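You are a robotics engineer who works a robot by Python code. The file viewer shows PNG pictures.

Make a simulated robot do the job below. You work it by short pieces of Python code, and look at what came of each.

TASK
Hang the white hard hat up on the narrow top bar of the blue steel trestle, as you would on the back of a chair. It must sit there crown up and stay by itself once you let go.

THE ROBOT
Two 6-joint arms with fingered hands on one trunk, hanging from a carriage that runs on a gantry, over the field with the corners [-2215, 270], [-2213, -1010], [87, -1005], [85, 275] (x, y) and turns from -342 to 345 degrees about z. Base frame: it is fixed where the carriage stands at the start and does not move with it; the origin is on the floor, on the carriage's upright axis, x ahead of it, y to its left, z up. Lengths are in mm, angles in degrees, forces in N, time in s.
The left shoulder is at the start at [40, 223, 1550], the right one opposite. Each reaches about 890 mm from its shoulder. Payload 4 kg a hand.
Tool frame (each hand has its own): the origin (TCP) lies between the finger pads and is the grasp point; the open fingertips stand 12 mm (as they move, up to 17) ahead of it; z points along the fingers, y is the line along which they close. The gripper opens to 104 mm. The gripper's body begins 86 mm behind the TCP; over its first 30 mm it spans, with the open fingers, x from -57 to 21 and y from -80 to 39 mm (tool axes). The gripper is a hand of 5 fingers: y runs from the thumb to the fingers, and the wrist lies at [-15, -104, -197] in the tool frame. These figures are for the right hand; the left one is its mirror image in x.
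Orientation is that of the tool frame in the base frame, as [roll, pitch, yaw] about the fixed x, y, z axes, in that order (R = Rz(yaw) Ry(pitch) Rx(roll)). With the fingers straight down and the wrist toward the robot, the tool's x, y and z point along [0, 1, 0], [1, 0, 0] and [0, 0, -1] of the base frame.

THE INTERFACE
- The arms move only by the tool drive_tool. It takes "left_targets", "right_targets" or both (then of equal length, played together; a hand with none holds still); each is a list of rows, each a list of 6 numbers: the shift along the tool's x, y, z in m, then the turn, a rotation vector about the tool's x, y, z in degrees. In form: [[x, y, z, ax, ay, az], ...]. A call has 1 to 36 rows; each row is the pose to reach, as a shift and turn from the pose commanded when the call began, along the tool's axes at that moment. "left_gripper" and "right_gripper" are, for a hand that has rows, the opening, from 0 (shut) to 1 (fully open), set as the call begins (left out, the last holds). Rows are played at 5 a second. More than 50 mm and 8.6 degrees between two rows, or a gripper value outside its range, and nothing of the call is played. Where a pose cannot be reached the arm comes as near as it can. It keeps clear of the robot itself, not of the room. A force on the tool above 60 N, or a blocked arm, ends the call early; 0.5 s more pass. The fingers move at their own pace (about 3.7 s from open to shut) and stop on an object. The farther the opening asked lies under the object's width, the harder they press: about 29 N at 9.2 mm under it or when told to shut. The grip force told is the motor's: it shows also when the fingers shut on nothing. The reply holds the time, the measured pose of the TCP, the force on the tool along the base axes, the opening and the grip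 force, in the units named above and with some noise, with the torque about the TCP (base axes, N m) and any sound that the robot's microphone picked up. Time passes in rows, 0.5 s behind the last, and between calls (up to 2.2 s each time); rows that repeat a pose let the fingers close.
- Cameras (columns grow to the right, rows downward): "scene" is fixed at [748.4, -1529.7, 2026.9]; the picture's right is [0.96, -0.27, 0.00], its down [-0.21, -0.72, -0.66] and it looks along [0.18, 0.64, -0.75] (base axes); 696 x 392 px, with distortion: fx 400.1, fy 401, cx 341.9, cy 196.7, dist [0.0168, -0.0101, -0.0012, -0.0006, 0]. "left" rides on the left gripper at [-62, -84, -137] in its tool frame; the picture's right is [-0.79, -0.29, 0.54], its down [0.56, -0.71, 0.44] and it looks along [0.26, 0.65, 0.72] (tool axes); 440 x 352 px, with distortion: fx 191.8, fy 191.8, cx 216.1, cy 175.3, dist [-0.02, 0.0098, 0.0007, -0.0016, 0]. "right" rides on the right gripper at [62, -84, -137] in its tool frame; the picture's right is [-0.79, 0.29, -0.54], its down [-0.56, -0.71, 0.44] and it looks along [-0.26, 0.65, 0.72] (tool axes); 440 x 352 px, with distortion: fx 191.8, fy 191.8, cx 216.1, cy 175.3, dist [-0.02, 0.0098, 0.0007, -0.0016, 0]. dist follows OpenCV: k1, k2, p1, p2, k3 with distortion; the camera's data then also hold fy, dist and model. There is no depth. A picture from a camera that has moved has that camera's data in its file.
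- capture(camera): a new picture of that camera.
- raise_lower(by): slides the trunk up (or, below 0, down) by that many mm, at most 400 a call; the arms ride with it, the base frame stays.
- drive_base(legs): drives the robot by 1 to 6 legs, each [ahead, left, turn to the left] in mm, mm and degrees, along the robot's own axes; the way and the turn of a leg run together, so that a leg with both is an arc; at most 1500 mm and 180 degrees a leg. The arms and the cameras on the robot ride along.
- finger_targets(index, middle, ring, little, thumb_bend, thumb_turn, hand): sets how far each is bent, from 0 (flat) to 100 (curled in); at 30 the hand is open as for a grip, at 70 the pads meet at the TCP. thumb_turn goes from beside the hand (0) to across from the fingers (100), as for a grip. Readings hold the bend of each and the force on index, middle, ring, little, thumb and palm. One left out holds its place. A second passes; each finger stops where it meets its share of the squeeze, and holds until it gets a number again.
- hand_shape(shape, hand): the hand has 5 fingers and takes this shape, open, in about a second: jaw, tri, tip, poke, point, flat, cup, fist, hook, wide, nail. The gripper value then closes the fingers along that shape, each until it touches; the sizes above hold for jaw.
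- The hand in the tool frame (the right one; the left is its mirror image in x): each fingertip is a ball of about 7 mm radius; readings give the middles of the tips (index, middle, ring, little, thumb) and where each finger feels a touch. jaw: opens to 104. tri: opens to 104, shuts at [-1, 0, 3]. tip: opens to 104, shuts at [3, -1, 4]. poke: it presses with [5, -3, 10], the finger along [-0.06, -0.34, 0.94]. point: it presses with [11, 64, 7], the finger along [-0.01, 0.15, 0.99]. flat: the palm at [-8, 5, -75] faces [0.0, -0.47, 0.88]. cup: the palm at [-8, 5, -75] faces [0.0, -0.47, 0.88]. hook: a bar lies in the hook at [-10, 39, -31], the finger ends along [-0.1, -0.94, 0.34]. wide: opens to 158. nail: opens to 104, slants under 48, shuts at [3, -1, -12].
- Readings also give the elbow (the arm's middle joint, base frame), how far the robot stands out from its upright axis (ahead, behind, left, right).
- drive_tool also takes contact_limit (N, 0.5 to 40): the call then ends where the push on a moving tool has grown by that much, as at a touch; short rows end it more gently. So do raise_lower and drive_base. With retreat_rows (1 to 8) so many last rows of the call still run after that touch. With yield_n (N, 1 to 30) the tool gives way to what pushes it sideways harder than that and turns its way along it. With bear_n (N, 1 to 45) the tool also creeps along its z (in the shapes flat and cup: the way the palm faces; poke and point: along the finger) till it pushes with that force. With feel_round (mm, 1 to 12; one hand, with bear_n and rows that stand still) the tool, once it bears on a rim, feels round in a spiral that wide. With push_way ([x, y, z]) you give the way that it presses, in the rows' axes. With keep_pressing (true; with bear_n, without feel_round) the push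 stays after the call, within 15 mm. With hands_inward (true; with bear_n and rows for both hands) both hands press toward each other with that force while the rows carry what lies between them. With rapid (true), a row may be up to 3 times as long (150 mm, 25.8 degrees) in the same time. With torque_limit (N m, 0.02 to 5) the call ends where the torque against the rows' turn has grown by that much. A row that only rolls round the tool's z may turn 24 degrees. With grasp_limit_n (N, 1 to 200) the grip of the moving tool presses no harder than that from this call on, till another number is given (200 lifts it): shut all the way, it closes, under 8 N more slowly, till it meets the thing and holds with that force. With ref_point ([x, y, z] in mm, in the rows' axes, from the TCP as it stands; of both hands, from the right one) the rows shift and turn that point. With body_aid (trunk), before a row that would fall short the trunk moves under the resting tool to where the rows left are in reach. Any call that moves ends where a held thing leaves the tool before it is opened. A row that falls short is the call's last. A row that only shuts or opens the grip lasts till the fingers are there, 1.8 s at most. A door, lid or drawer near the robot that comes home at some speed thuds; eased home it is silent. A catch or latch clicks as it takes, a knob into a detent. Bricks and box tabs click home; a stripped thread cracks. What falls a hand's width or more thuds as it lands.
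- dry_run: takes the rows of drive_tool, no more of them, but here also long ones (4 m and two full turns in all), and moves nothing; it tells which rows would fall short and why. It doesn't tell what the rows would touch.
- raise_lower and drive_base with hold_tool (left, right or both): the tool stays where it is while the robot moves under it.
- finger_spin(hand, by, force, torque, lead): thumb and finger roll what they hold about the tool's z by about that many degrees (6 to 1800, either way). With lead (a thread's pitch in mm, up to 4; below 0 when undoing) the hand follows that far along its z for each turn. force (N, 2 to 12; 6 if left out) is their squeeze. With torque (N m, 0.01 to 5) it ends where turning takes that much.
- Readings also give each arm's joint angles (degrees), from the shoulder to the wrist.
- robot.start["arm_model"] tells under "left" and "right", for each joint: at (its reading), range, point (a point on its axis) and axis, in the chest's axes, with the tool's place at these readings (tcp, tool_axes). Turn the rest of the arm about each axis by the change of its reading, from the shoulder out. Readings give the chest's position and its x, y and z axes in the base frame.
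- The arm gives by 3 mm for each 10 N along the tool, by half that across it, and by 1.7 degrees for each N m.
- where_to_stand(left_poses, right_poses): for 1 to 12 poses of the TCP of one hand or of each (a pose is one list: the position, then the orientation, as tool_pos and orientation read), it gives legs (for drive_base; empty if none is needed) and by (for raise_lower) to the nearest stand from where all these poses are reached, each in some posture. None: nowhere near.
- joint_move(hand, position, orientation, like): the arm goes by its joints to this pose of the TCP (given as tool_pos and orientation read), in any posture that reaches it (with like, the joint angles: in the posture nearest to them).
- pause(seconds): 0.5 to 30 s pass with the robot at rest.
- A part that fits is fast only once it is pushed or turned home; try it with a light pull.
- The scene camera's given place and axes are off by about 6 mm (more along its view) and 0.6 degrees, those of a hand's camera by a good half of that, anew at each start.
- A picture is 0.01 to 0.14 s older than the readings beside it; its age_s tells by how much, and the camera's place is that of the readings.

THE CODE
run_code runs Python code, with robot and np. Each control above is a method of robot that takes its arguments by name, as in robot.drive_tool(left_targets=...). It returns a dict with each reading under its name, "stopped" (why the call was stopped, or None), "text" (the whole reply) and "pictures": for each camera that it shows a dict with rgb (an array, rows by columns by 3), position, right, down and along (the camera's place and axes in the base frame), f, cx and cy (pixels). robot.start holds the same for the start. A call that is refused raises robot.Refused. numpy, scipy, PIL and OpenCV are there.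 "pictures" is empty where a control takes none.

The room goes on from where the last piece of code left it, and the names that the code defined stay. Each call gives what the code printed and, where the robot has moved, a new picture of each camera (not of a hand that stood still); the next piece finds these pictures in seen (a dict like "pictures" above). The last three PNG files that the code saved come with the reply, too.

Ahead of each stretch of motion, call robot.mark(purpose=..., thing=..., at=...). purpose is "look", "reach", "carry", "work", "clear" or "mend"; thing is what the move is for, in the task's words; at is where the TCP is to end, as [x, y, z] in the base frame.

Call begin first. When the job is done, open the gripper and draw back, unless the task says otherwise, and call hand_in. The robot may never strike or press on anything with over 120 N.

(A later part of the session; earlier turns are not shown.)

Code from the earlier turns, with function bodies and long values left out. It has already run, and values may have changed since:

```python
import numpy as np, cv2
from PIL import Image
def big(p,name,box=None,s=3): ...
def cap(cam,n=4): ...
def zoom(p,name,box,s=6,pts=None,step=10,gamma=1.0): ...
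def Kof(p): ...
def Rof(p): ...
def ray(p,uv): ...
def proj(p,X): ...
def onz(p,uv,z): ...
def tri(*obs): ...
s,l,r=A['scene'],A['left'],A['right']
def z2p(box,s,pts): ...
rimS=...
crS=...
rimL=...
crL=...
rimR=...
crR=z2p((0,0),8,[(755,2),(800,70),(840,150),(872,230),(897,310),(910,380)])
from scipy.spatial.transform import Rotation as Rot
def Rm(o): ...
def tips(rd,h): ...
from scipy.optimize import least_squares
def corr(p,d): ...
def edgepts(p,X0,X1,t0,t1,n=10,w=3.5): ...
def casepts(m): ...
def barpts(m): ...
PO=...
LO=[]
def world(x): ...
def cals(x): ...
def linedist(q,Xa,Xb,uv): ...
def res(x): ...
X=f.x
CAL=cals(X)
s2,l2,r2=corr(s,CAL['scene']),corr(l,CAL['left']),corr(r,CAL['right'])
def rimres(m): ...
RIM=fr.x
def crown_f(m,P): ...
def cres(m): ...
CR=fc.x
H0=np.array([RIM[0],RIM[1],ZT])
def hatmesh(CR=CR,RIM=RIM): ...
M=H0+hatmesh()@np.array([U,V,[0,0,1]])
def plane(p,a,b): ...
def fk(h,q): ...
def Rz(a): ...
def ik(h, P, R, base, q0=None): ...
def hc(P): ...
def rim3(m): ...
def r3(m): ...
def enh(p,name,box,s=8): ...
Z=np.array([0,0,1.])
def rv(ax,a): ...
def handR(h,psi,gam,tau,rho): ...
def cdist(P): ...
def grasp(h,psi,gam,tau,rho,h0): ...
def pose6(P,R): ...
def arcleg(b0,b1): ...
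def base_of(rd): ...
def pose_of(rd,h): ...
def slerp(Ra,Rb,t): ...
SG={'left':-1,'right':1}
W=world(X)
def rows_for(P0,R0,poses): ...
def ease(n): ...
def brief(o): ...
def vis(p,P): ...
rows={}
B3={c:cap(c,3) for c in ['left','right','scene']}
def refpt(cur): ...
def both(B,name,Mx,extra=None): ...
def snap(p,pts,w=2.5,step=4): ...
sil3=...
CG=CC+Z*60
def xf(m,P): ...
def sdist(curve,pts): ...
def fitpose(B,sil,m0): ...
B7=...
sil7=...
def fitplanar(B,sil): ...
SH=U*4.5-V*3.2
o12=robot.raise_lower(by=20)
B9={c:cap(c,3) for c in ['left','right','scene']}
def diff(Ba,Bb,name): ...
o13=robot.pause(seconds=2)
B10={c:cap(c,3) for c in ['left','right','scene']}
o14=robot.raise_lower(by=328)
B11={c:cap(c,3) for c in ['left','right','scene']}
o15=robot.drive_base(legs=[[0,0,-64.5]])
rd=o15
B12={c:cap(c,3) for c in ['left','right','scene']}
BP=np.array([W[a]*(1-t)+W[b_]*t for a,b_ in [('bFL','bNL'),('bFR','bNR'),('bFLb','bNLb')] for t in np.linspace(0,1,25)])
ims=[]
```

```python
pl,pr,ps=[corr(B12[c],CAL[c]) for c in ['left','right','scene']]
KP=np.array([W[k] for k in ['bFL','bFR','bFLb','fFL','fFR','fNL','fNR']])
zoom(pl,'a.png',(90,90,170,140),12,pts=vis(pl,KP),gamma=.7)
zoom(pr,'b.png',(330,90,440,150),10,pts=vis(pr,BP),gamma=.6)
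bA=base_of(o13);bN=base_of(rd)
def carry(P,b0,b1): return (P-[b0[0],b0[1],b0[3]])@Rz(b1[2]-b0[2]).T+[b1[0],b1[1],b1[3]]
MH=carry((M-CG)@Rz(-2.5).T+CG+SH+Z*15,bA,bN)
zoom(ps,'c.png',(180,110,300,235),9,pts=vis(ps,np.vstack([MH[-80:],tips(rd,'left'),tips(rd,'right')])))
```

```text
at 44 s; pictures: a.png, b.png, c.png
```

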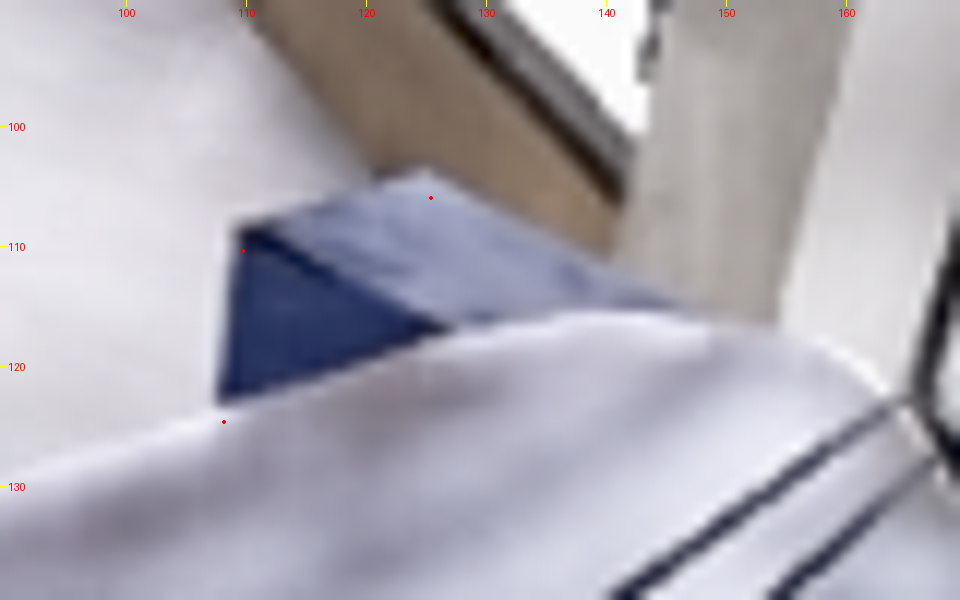

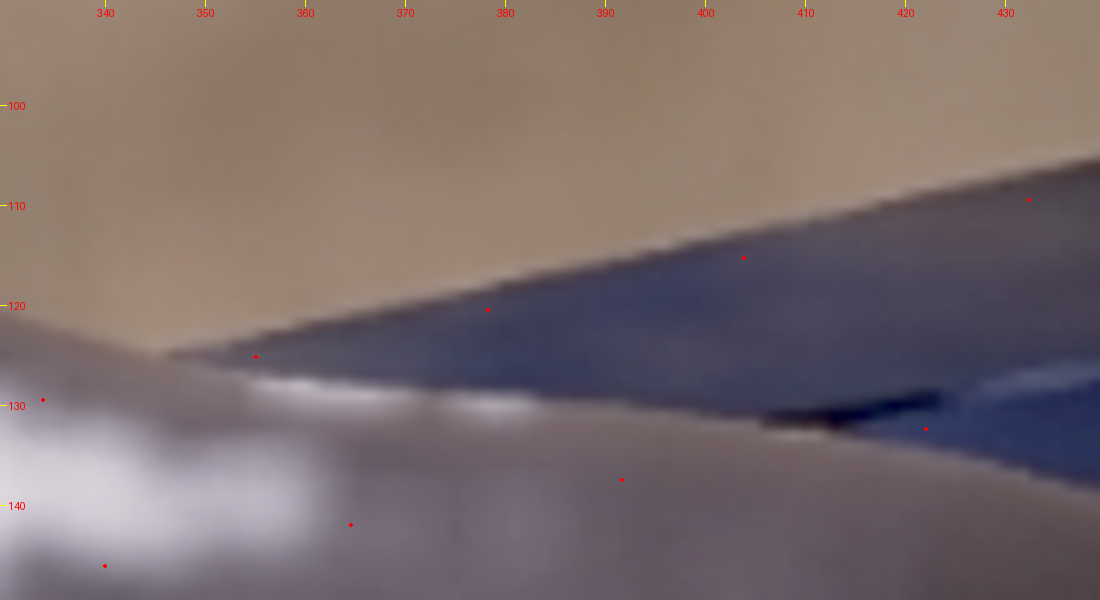

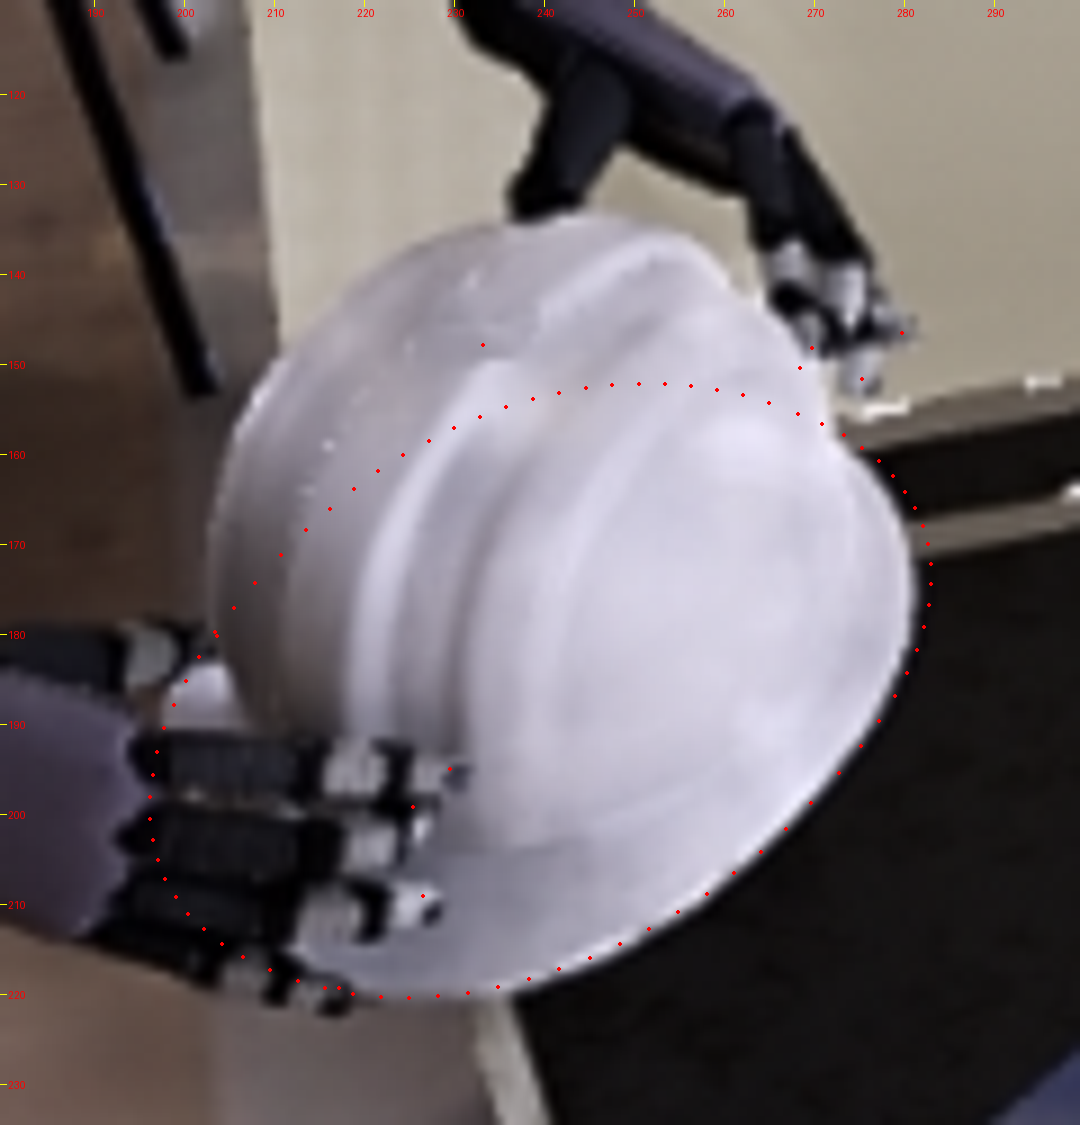

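```python
L12,R12,S12=B12['left'],B12['right'],B12['scene']
PO+=[('left',L12,'bFL',(109.0,108.0)),('left',L12,'bFR',(124.8,103.2))]
for uv in z2p((330,90),10,[(260,335),(490,287),(745,231),(1030,170)]): LO.append(('right',R12,'bFR','bNR',uv))
for uv in z2p((330,90),10,[(880,409),(1060,376)]): LO.append(('right',R12,'bFL','bNL',uv))
for uv in z2p((90,90),12,[(560,238),(670,293)]): LO.append(('left',L12,'bFR','bNR',uv))
for uv in z2p((90,90),12,[(430,318)]): LO.append(('left',L12,'bFL','bNL',uv))
for uv in edgepts(s2,W['bFL'],W['bNL'],.03,.97,10,w=2.5): LO.append(('scene',s,'bFL','bNL',uv))
for uv in edgepts(s2,W['bFRb'],W['bNRb'],.25,.85,8,w=2.5): LO.append(('scene',s,'bFRb','bNRb',uv))
EXTRA={}
_w=world
def world(x):
    o=_w(x);o.update(EXTRA);return o
tl,tr=tips(rd,'left'),tips(rd,'right')
for nm,P,uv in [('a1',tl[2],(275.3,151.3)),('a2',tl[3],(279.3,146)),('a3',tr[0],(229.7,195.5)),('a4',tr[2],(226.7,210))]:
    EXTRA[nm]=P;PO.append(('scene',S12,nm,uv))
def runBA():
    global X,CAL,W
    f=least_squares(res,X,loss='soft_l1');X=f.x;sd=np.sqrt(np.diag(np.linalg.inv(f.jac.T@f.jac)));CAL=cals(X);W=world(X)
    print(CAL);print('case',X[18:25]);print('bar',X[25:34],sd[25:34],'rms',f.fun.std().round(2))
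runBA()
# joint fit of hat shape and poses
def shp_f(sh,q):
    u0,a,b_,h,n=sh[:5];return (np.hypot((q[...,0]-u0)/a,q[...,1]/b_)**n+(np.clip(q[...,2],0,None)/h)**n)**(1/n)
def hatR(m): return Rot.from_rotvec(np.radians([m[3],m[4],0])).as_matrix()@Rz(m[5])
def hat_res(sh,m,cr,rm):
    R=hatR(m);O=(cr[:,0]-m[:3])@R;D=cr[:,1]@R;t0=((np.array([0,0,60])-O)*D).sum(1)
    q=O[:,None]+(t0[:,None]+np.arange(-130,100,2.))[...,None]*D[:,None];r1=(shp_f(sh,q).min(1)-1)*110
    O=(rm[:,0]-m[:3])@R;D=rm[:,1]@R;q=O+D*((2-O[:,2])/D[:,2])[:,None];a,b_,n,e=sh[5:]
    r2=((abs(q[:,0]/a)**n+abs(q[:,1]/(b_*(1+e*q[:,0]/a)))**n)**(1/n)-1)*120
    return np.r_[r1,r2*1.3]
def getrays(lst,k,step=8): return np.array([ray(corr(p,CAL[c]),uv) for c,p,ss in lst for seg in ss[k] for uv in snap(p,seg,w=2,step=step if c!='scene' else 4)])
sil12={'scene':([z2p((180,110),9,[(240,715),(215,640),(208,560),(222,460),(262,380),(330,305),(410,250),(490,222),(580,212),(660,225),(720,270),(770,322),(815,375),(835,430)])],[z2p((180,110),9,[(860,455),(900,510),(916,580),(905,660),(868,735),(805,810),(730,872),(640,935),(545,978),(440,998),(370,996)]),z2p((180,110),9,[(162,722),(168,700),(180,680)])]),
'left':([z2p((130,110),3,[(222,215),(255,165),(320,112),(400,75),(480,62),(560,75),(640,110),(720,148),(790,200),(850,255),(885,312),(925,365)]),z2p((130,110),3,[(915,480),(890,560),(840,630),(780,680),(720,718)])],[z2p((130,110),3,[(120,510),(145,575),(190,650),(245,715)])]),
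'right':([z2p((-310,110),3,[(1600,205),(1560,150),(1500,100),(1430,67),(1350,57),(1270,66),(1190,92),(1120,130),(1050,168),(990,208),(940,250)]),z2p((-310,110),3,[(938,615),(980,660),(1050,712)])],[z2p((-310,110),3,[(1829,390),(1820,470),(1790,550),(1740,630),(1670,710)])])}
def w1(d): return ([d[0]],[d[1]])
ST=[[('scene',s,([crS],[rimS])),('left',l,([crL],[rimL])),('right',r,([crR],[rimR]))]+[(c,B3[c],w1(sil3[c])) for c in SG],[(c,B7[c],w1(sil7[c])) for c in SG],[(c,B12[c],sil12[c]) for c in sil12]]
RY=[(getrays(t,0),getrays(t,1)) for t in ST]
def unpack(x): return x[:9],[np.r_[x[9:11],X[23],0,0,x[11]],np.r_[x[12:14],X[23],0,0,x[14]],x[15:21]]
def jf(x):
    sh,ms=unpack(x);return np.concatenate([hat_res(sh,m,*ry) for m,ry in zip(ms,RY)])
c12=carry(H0+SH+Z*15,bA,bN)
oj=least_squares(jf,np.r_[CR[0],CR[2:],RIM[3:],H0[:2],-68,(H0+SH)[:2],-68,c12,0,0,-131],loss='soft_l1',f_scale=1.5)
SHP,ms=unpack(oj.x);print(SHP,ms,oj.fun.std());print(np.sqrt(np.diag(np.linalg.inv(oj.jac.T@oj.jac)))[15:])
def com_of(m,u=-12): return m[:3]+hatR(m)@[u,0,58]
print(com_of(ms[2]),'from carry',carry(com_of(ms[1])+Z*15,bA,bN))
print('tips in hat frame',((np.vstack([tl,tr])-ms[2][:3])@hatR(ms[2])).round())
```

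```text
{'scene': array([-0.38, -1.23,  8.58, -0.18, -0.09,  0.19]), 'left': array([1.23, 1.28, 1.02, 0.07, 0.  , 0.11]), 'right': array([ 0.39,  1.48,  0.88,  0.38, -0.4 ,  0.29])}
case [834.48  87.34   0.17 556.52 502.63 804.6  116.8 ]
bar [ 814.93 -857.3    34.13  800.35   58.06 1101.73   39.11  383.15  240.66] [1.44 1.66 0.18 3.87 1.21 1.62 2.55 2.72 2.4 ] rms 0.48
[-18.82 112.66  97.86 137.91   2.86 142.06 113.32   2.12  -0.06] [array([845.91, 191.65, 804.6 ,   0.  ,   0.  , -68.16]), array([844.81, 185.07, 804.6 ,   0.  ,   0.  , -68.02]), array([ 679.83, -645.55, 1145.47,    1.57,   -0.58, -130.46])] 1.720199683774414
[0.27 0.47 0.24 0.37 0.24 0.35]
[ 687.03 -638.01 1203.77] from carry [ 691.56 -641.17 1206.9 ]
tips in hat frame [[-123.   43.   60.]
 [-129.   32.   41.]
 [-147.   43.   25.]
 [-182.   37.   14.]
 [ -95.  -75.   39.]
 [  86.   44.   65.]
 [  92.   29.   46.]
 [ 112.   43.   32.]
 [ 147.   35.   24.]
 [  57.  -71.   43.]]
at 44 s; pictures: none, as the robot has not moved
```

```python
def barframe(): a=np.radians(X[27]);return np.r_[X[25:27],X[30]],np.array([np.cos(a),np.sin(a),0]),np.array([-np.sin(a),np.cos(a),0])
BC,BU,BN=barframe()
COM12=.65*com_of(ms[2])+.35*carry(com_of(ms[1])+Z*15,bA,bN);m12=ms[2];b12=bN
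dist=(COM12-BC)@BN;dx=-3;dy=(-dist-dx*BN[0])/BN[1];print(dist,dy)
v=Rz(-bN[2])@[dx,dy,0]
robot.mark(purpose='carry',thing='white hard hat',at=[float(a) for a in np.array(rd['right_tool_pos'])+[dx,dy,-45]])
o16=robot.drive_base(legs=[[float(v[0]),float(v[1]),0]]);brief(o16);rd=o16
B13={c:cap(c,3) for c in ['left','right','scene']}
bN=base_of(rd);c=carry(COM12,b12,bN);print('COM',c,(c-BC)@BN,(c-BC)@BU)
diff(B12,B13,'a.png')
BP=np.array([W[a]*(1-t)+W[b_]*t for a,b_ in [('bFL','bNL'),('bFR','bNR'),('bFLb','bNLb')] for t in np.linspace(0,1,41)])
def handviews(B,name,P):
    ims=[]
    for c in SG:
        p=corr(B[c],CAL[c]);zoom(p,'t.jpg',(0,0,440,352),2,pts=vis(p,P),step=20,gamma=.75);ims.append(np.array(Image.open('t.jpg')))
    Image.fromarray(np.hstack(ims)).save(name)
handviews(B13,'b.png',BP)
zoom(B13['scene'],'c.png',(150,205,300,370),7)
```

```text
251.4733831113309 -305.81346072747624
stopped None
clock: 46.3
left_tool_pos: [744.0, -854.1, 1195.4]
left_orientation: [170.4, 60.1, 59.8]
left_force: [14.0, 14.1, -1.8]
left_ft_torque: [0.11, -0.11, 0.37]
left_bend: [31.0, 39.0, 28.0, 13.0, 24.0, 100.0]
left_finger forces: [0.0, 15.6, 0.0, 0.0, 4.6, 0.0]
left_fingertips: [[-10.6, 57.1, 3.4], [9.9, 46.6, 3.5], [31.4, 61.8, -0.2], [57.8, 66.2, -26.5], [4.0, -65.5, -1.2]]
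left_touch: [-, [5.4, 46.6, 9.2], -, -, [3.0, -61.6, 3.7]]
left_joint angles: [50.4, -4.2, 0.0, 39.4, 47.8, -32.4, 12.2]
left_elbow: [458.3, -462.2, 1350.4]
right_tool_pos: [622.6, -997.0, 1196.4]
right_orientation: [170.8, -59.8, 39.0]
right_force: [-12.9, -14.7, -2.1]
right_ft_torque: [-0.07, 0.14, -0.21]
right_bend: [30.0, 42.0, 28.0, 13.0, 25.0, 100.0]
right_finger forces: [0.0, 12.9, 0.1, 0.1, 5.9, 0.1]
right_fingertips: [[11.0, 58.0, 2.9], [-9.7, 44.1, 3.7], [-30.6, 61.7, -0.2], [-56.5, 65.2, -26.4], [-3.1, -62.3, 0.5]]
right_touch: [-, [-5.5, 44.0, 11.7], -, -, [-3.3, -61.7, 5.4]]
right_joint angles: [50.1, -2.6, 0.0, 40.4, 48.0, -33.5, 12.7]
right_elbow: [193.5, -774.1, 1345.6]
trunk travel left (down, up): [-718.0, 82.0]
robot x, y, heading: [84.0, -403.9, -40.2]
chest position: [80.4, -405.0, 1545.1]
chest axes: [[0.765, -0.6441, -0.0002], [0.6441, 0.765, 0.0], [0.0002, -0.0001, 1.0]]
COM [ 690.4  -939.58 1204.06] 1.7462812845846347 -149.24185001029738
at 46 s; pictures: scene, right, left, a.png, b.png, c.png
```

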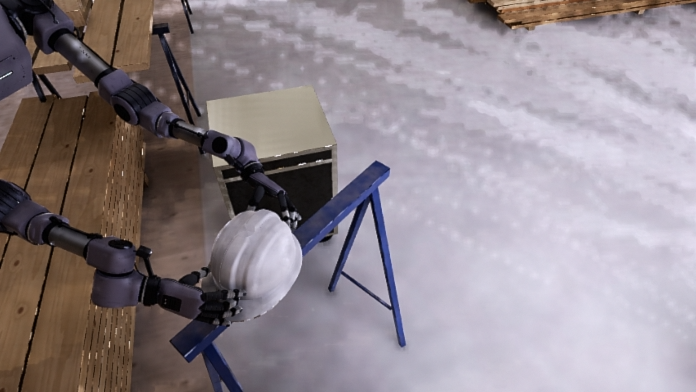

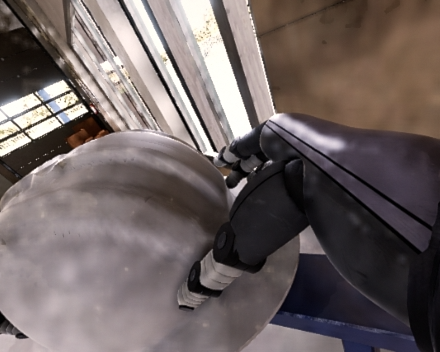

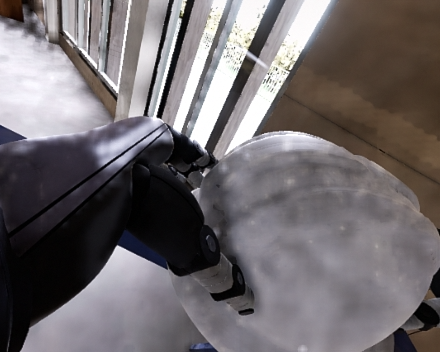

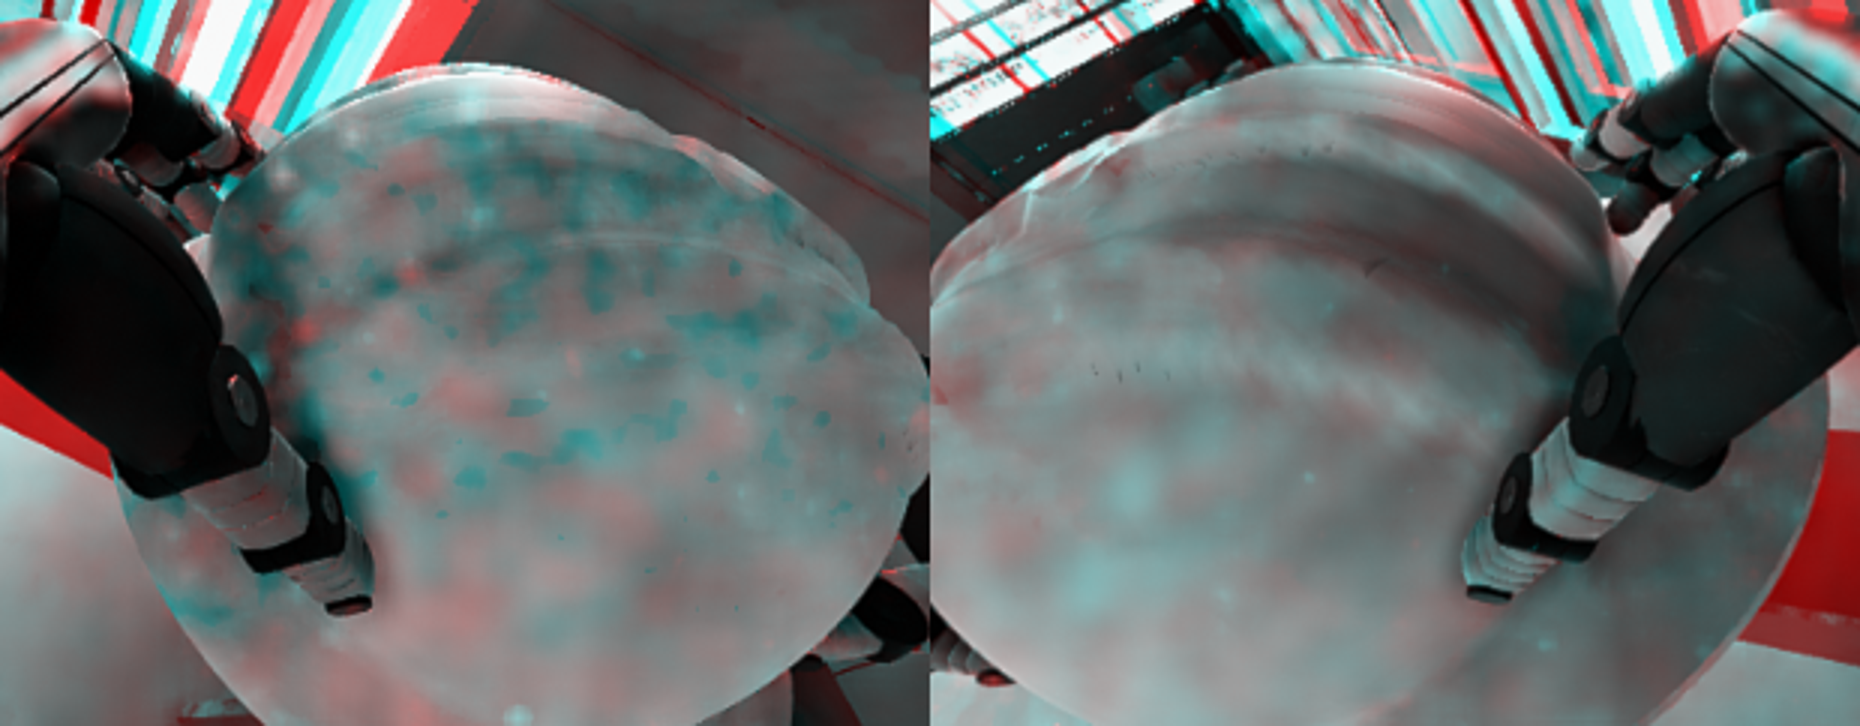

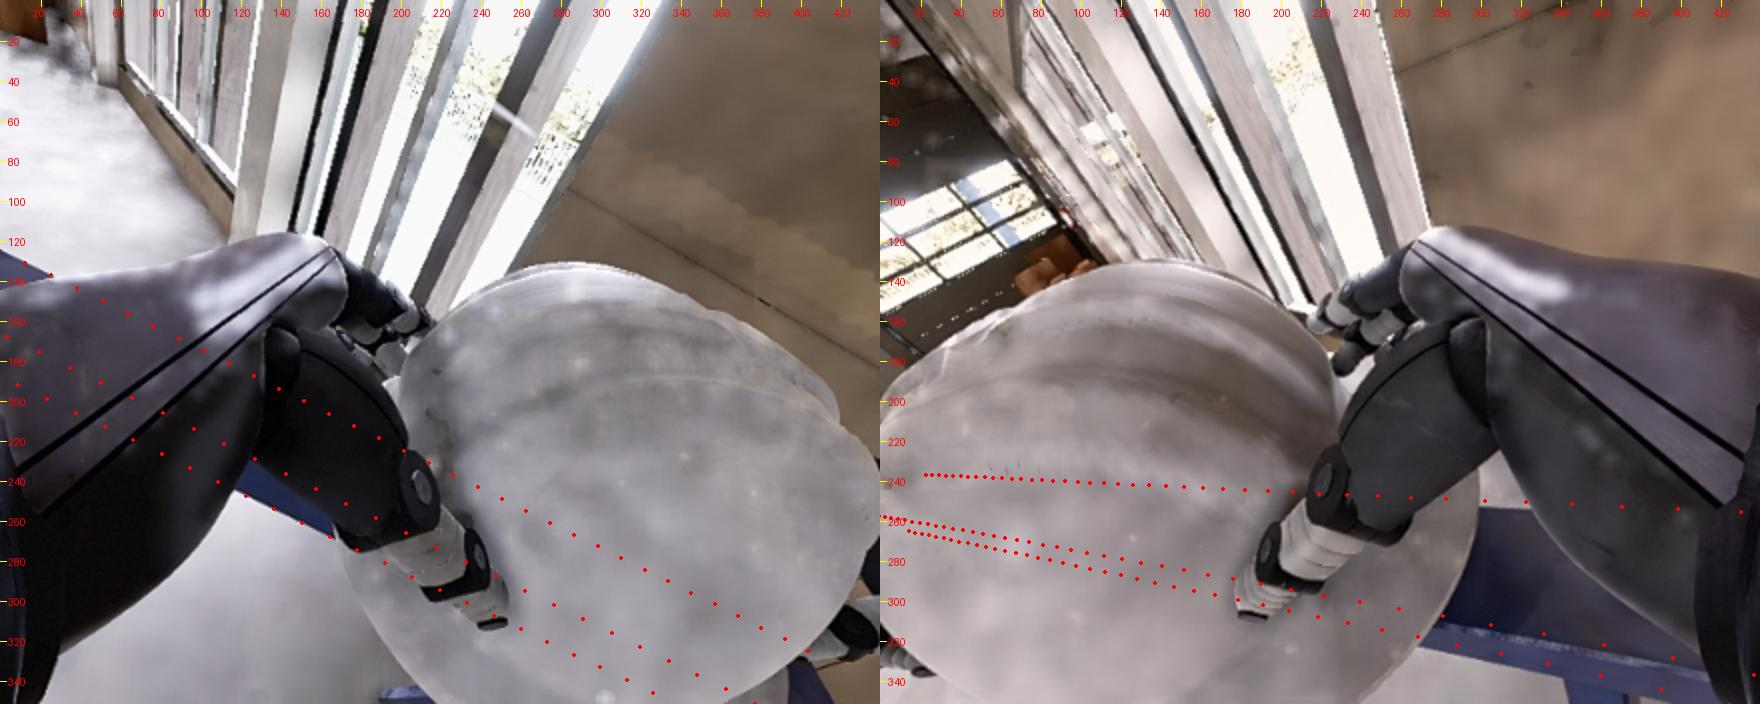

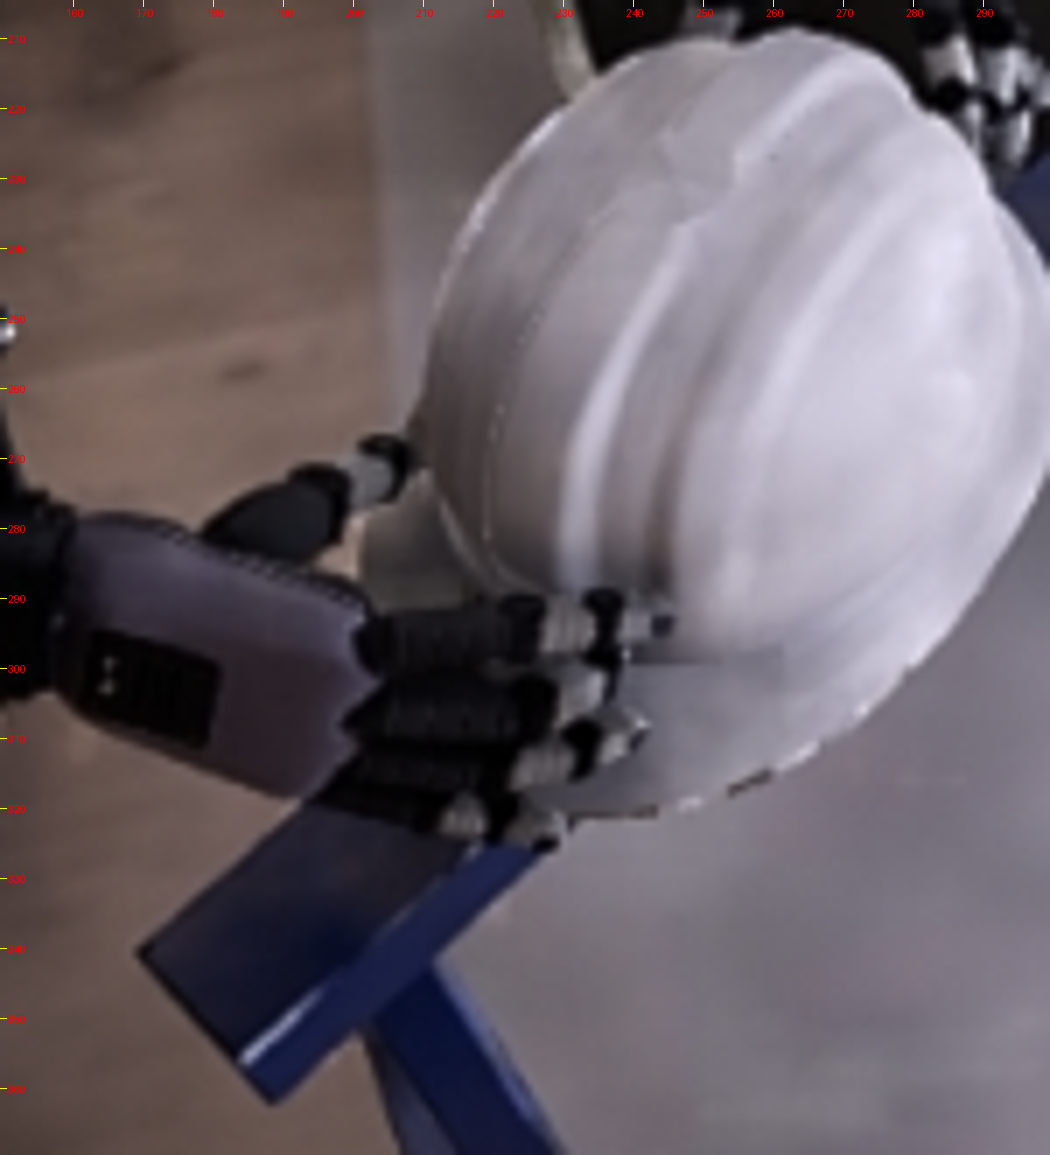

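```python
pr=corr(B13['right'],CAL['right']);pl=corr(B13['left'],CAL['left'])
for nm,p,seg,z in [('R far',pr,[(303,253.3),(312,253.6),(322,254)],0),('R near low',pr,[(278,324),(305,329.5),(335,336)],-X[31]),('L far',pl,[(4,126.5),(12,130),(20,134)],0),('L near low',pl,[(124,247.5),(140,255),(160,264)],-X[31])]:
    print(nm,[round(float((onz(p,uv,BC[2]+z)-BC)@BN),1) for uv in snap(p,seg)][::2])
sil13=dict(sil12);sil13['scene']=([z2p((150,205),7,[(424,390),(440,290),(485,195),(550,118),(620,65),(690,42),(790,30),(860,55),(915,100),(965,138),(992,190)])],[z2p((150,205),7,[(1040,485),(995,565),(945,638),(865,712),(770,778),(690,808),(600,822)])])
ry=(getrays([(c,B13[c],sil13[c]) for c in sil13],0),getrays([(c,B13[c],sil13[c]) for c in sil13],1))
o=least_squares(lambda m:hat_res(SHP,m,*ry),np.r_[carry(m12[:3],b12,bN),m12[3:]],loss='soft_l1',f_scale=1.5);m13=o.x
print(m13,o.fun.std(),'COM off',(com_of(m13)-BC)@BN,'tilt across',np.degrees(hatR(m13)[:,2]@BN),'along',np.degrees(hatR(m13)[:,2]@BU))
offs=[]
for o_ in [o12,o13,o14,o15,o16]:
    mid=(np.array(o_['left_tool_pos'])+o_['right_tool_pos'])/2;Mo=np.zeros(3)
    for h in SG:
        F=np.array(o_[h+'_force'],float);F[2]=o13[h+'_mean force'][2];Mo+=np.array(o_[h+'_ft_torque'])*1000+np.cross(np.array(o_[h+'_tool_pos'])-mid,F)
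    offs.append((carry(mid+[Mo[1]/3.62,-Mo[0]/3.62,0],base_of(o_),bN)-BC)@BN)
print('COM off by wrench',np.round(offs,1))
```

```text
R far [-25.5, -25.4]
R near low [33.0, 33.2, 33.1, 33.1, 33.0, 33.1, 33.1]
L far [-29.7, -29.9]
L near low [28.8, 29.0, 28.9, 28.9, 29.0]
[ 680.11 -944.99 1145.43    3.75    0.84 -130.94] 1.1041052909188058 COM off 2.4962457281863037 tilt across -3.579660609564887 along -1.4060362566729931
COM off by wrench [ 3.8 12.8 21.8  6.2  3. ]
at 46 s; pictures: none, as the robot has not moved
```

```python
robot.mark(purpose='carry',thing='white hard hat',at=[float(a) for a in np.array(rd['right_tool_pos'])+[0,0,-46]])
o17=robot.raise_lower(by=-46,contact_limit=3);brief(o17);rd=o17
B14={c:cap(c,3) for c in ['left','right','scene']}
diff(B13,B14,'a.png');handviews(B14,'b.png',BP)
```

```text
stopped the force on the tool changed by as much as was asked; the commanded pose is now the measured one
clock: 49.6
left_tool_pos: [745.1, -855.0, 1153.9]
left_orientation: [169.7, 60.0, 59.5]
left_force: [3.3, 2.3, 0.3]
left_ft_torque: [0.01, -0.05, -0.02]
left_bend: [31.0, 42.0, 28.0, 13.0, 24.0, 98.0]
left_finger forces: [0.0, 4.2, 0.0, 0.0, 2.8, 0.1]
left_fingertips: [[-10.6, 57.1, 3.4], [9.9, 42.5, 3.6], [31.4, 61.8, -0.2], [57.8, 66.2, -26.5], [2.8, -65.6, -1.1]]
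left_touch: [-, [6.7, 41.4, 9.7], -, -, [-0.3, -62.5, 4.7]]
left_joint angles: [50.3, -4.1, 0.0, 39.7, 47.7, -32.2, 12.2]
left_elbow: [456.2, -461.5, 1310.5]
right_tool_pos: [621.7, -1001.8, 1153.6]
right_orientation: [170.7, -59.4, 38.9]
right_force: [-4.7, -2.0, -0.3]
right_ft_torque: [-0.03, 0.06, 0.15]
right_bend: [30.0, 45.0, 28.0, 13.0, 26.0, 99.0]
right_finger forces: [0.0, 1.2, 0.1, 0.0, 3.8, 0.0]
right_fingertips: [[11.0, 58.0, 2.9], [-10.0, 40.5, 4.3], [-30.6, 61.7, -0.2], [-56.5, 65.2, -26.4], [-2.4, -62.7, -0.6]]
right_touch: [-, [-6.2, 40.1, 11.7], -, -, [-1.0, -61.9, 5.7]]
right_joint angles: [50.0, -2.4, 0.0, 40.4, 47.9, -33.5, 12.7]
right_elbow: [192.8, -775.4, 1307.3]
trunk travel left (down, up): [-676.0, 124.0]
robot x, y, heading: [84.0, -404.4, -40.2]
chest position: [80.1, -407.1, 1503.3]
chest axes: [[0.765, -0.644, 0.0001], [0.644, 0.765, 0.0], [0.0, 0.0, 1.0]]
stopped: the force on the tool changed by as much as was asked; the commanded pose is now the measured one
at 51 s; pictures: scene, right, left, a.png, b.png
```

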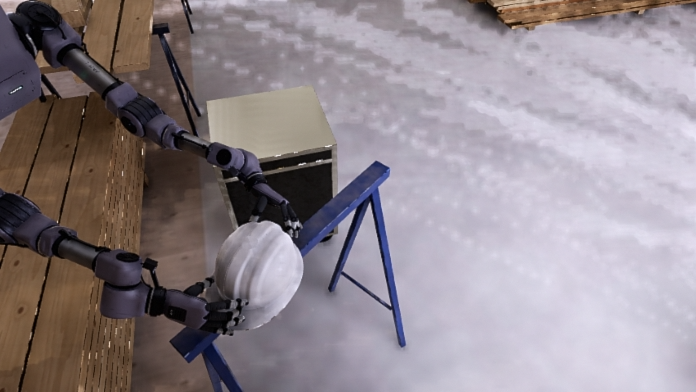

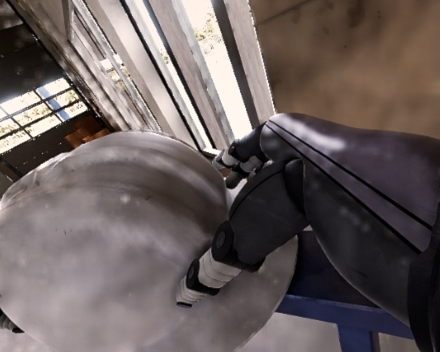

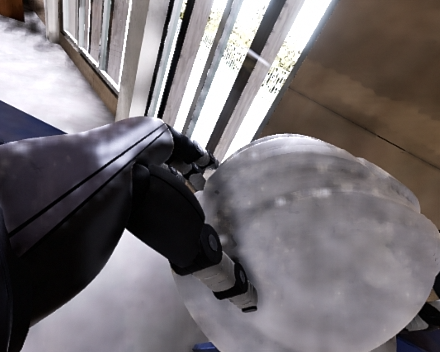

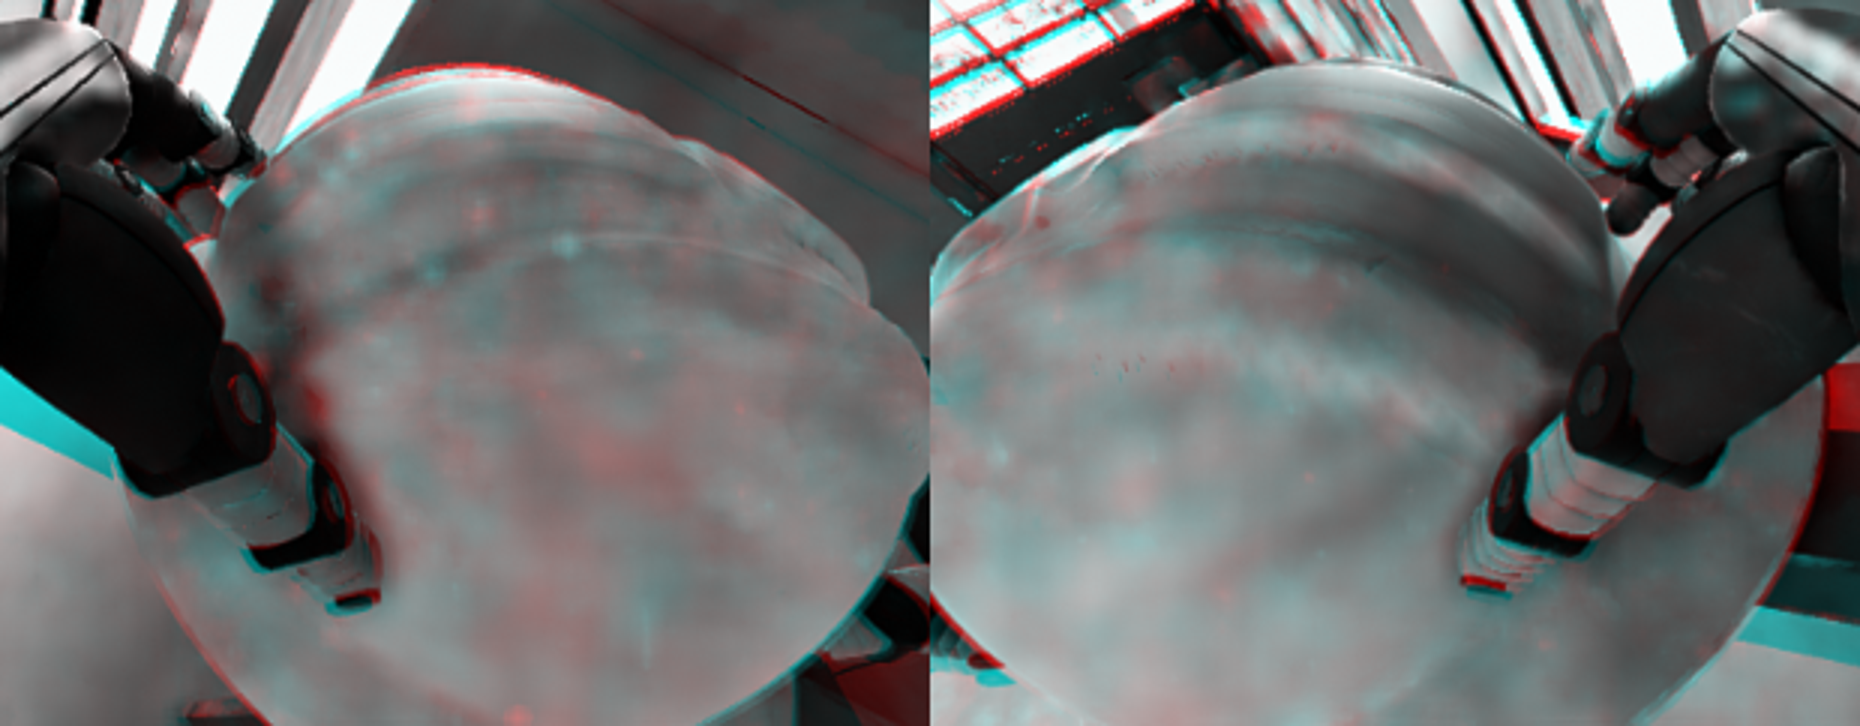

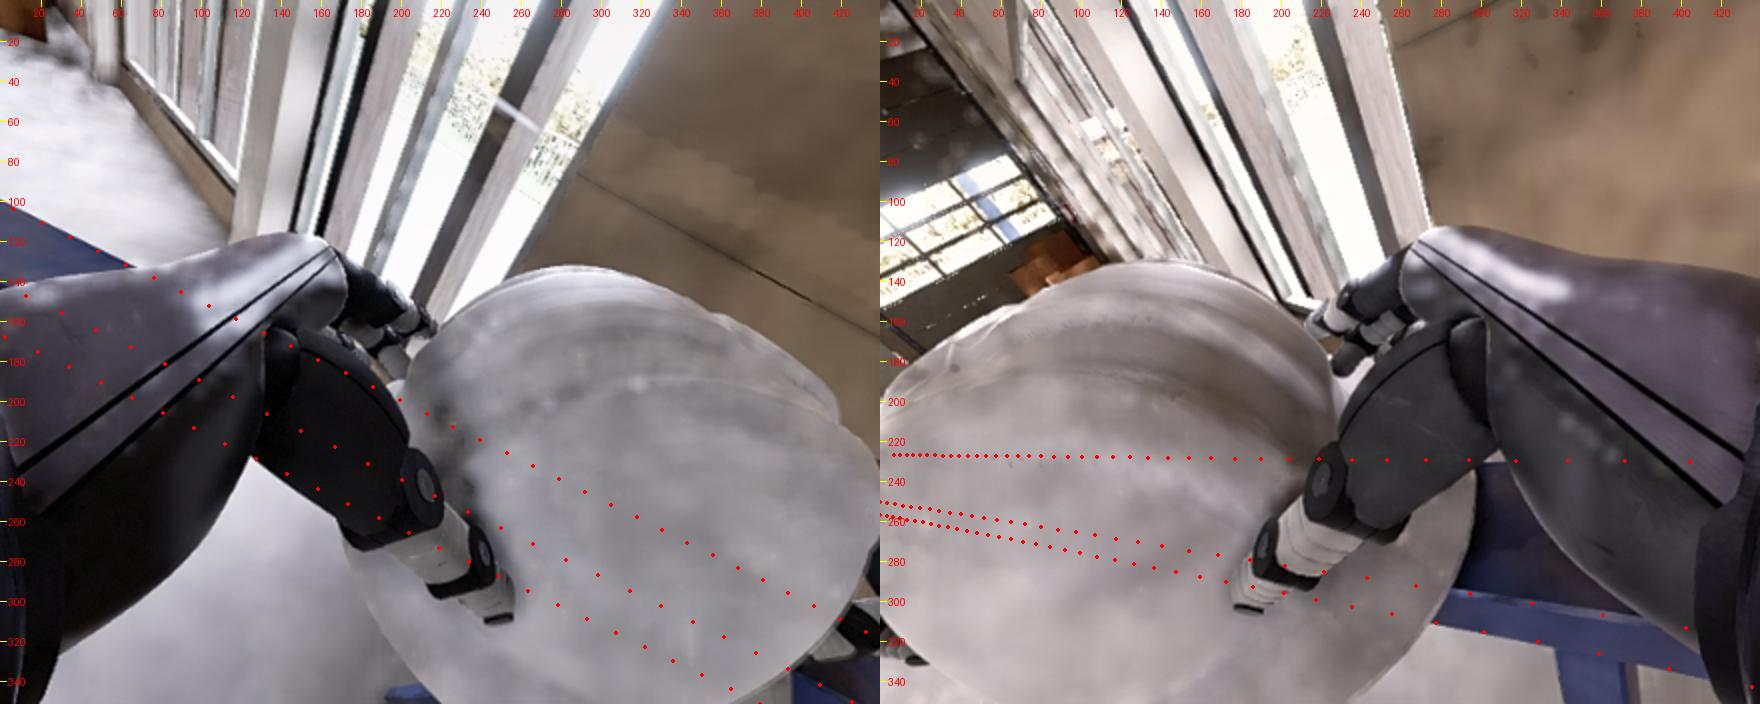

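```python
cur={h:pose_of(rd,h) for h in SG};OUT={}
for h in SG:
    d=-cur[h][1][:,2].copy();d[2]=0;OUT[h]=d/np.linalg.norm(d)
    rows[h]=rows_for(*cur[h],[(cur[h][0]+OUT[h]*t+Z*t*.15,cur[h][1]) for t in [1,2.5,4.5,7,10]])
robot.mark(purpose='clear',thing='white hard hat',at=[float(a) for a in cur['right'][0]+OUT['right']*10])
o18=robot.drive_tool(left_targets=rows['left'],right_targets=rows['right']);brief(o18);rd=o18
B15={c:cap(c,3) for c in ['left','right','scene']}
a=np.asarray(B14['scene']['rgb']).mean(2);b_=np.asarray(B15['scene']['rgb']).mean(2)
Image.fromarray(np.dstack([a,b_,b_])[195:350,165:325].astype(np.uint8)).resize((960,930),Image.BICUBIC).save('a.png')
zoom(B15['scene'],'c.png',(180,200,320,345),7)
```

```text
stopped stopped in row 5 (right hand): the held thing left the tool; the commanded pose is now the measured one
clock: 52.7
left_tool_pos: [745.0, -847.8, 1155.3]
left_orientation: [170.1, 60.3, 59.6]
left_force: [-0.5, 0.0, 0.5]
left_ft_torque: [-0.02, -0.03, -0.03]
left_bend: [31.0, 40.0, 28.0, 13.0, 30.0, 98.0]
left_finger forces: [0.1, 0.0, 0.1, 0.0, 0.0, 0.1]
left_fingertips: [[-10.6, 57.1, 3.4], [9.6, 46.4, 5.1], [31.4, 61.8, -0.2], [57.8, 66.2, -26.5], [0.1, -60.2, 0.8]]
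left_joint angles: [49.1, -3.6, 0.0, 42.2, 47.3, -33.7, 13.3]
left_elbow: [455.9, -459.2, 1301.8]
right_tool_pos: [615.1, -1003.4, 1153.0]
right_orientation: [170.9, -59.7, 38.9]
right_force: [0.4, -0.7, -0.1]
right_ft_torque: [0.01, -0.01, 0.01]
right_bend: [32.0, 42.0, 28.0, 13.0, 29.0, 98.0]
right_finger forces: [0.0, 0.0, 0.1, 0.0, 0.0, 0.1]
right_fingertips: [[11.2, 55.9, 3.7], [-9.7, 42.9, 4.0], [-30.6, 61.7, -0.2], [-56.5, 65.2, -26.4], [-0.7, -60.6, 1.9]]
right_joint angles: [48.8, -1.8, 0.0, 42.9, 47.7, -34.8, 13.6]
right_elbow: [189.2, -772.4, 1298.5]
left joints allow a turn about the tool's z of: [0.0, -50.0]
right joints allow a turn about the tool's z of: [50.0, -10.0]
trunk travel left (down, up): [-676.0, 124.0]
robot x, y, heading: [84.0, -404.4, -40.2]
chest position: [80.1, -407.0, 1503.2]
chest axes: [[0.765, -0.644, 0.0], [0.644, 0.765, 0.0001], [-0.0001, -0.0001, 1.0]]
stopped in row 5 (right hand): the held thing left the tool; the commanded pose is now the measured one
at 53 s; pictures: scene, right, left, a.png, c.png
```

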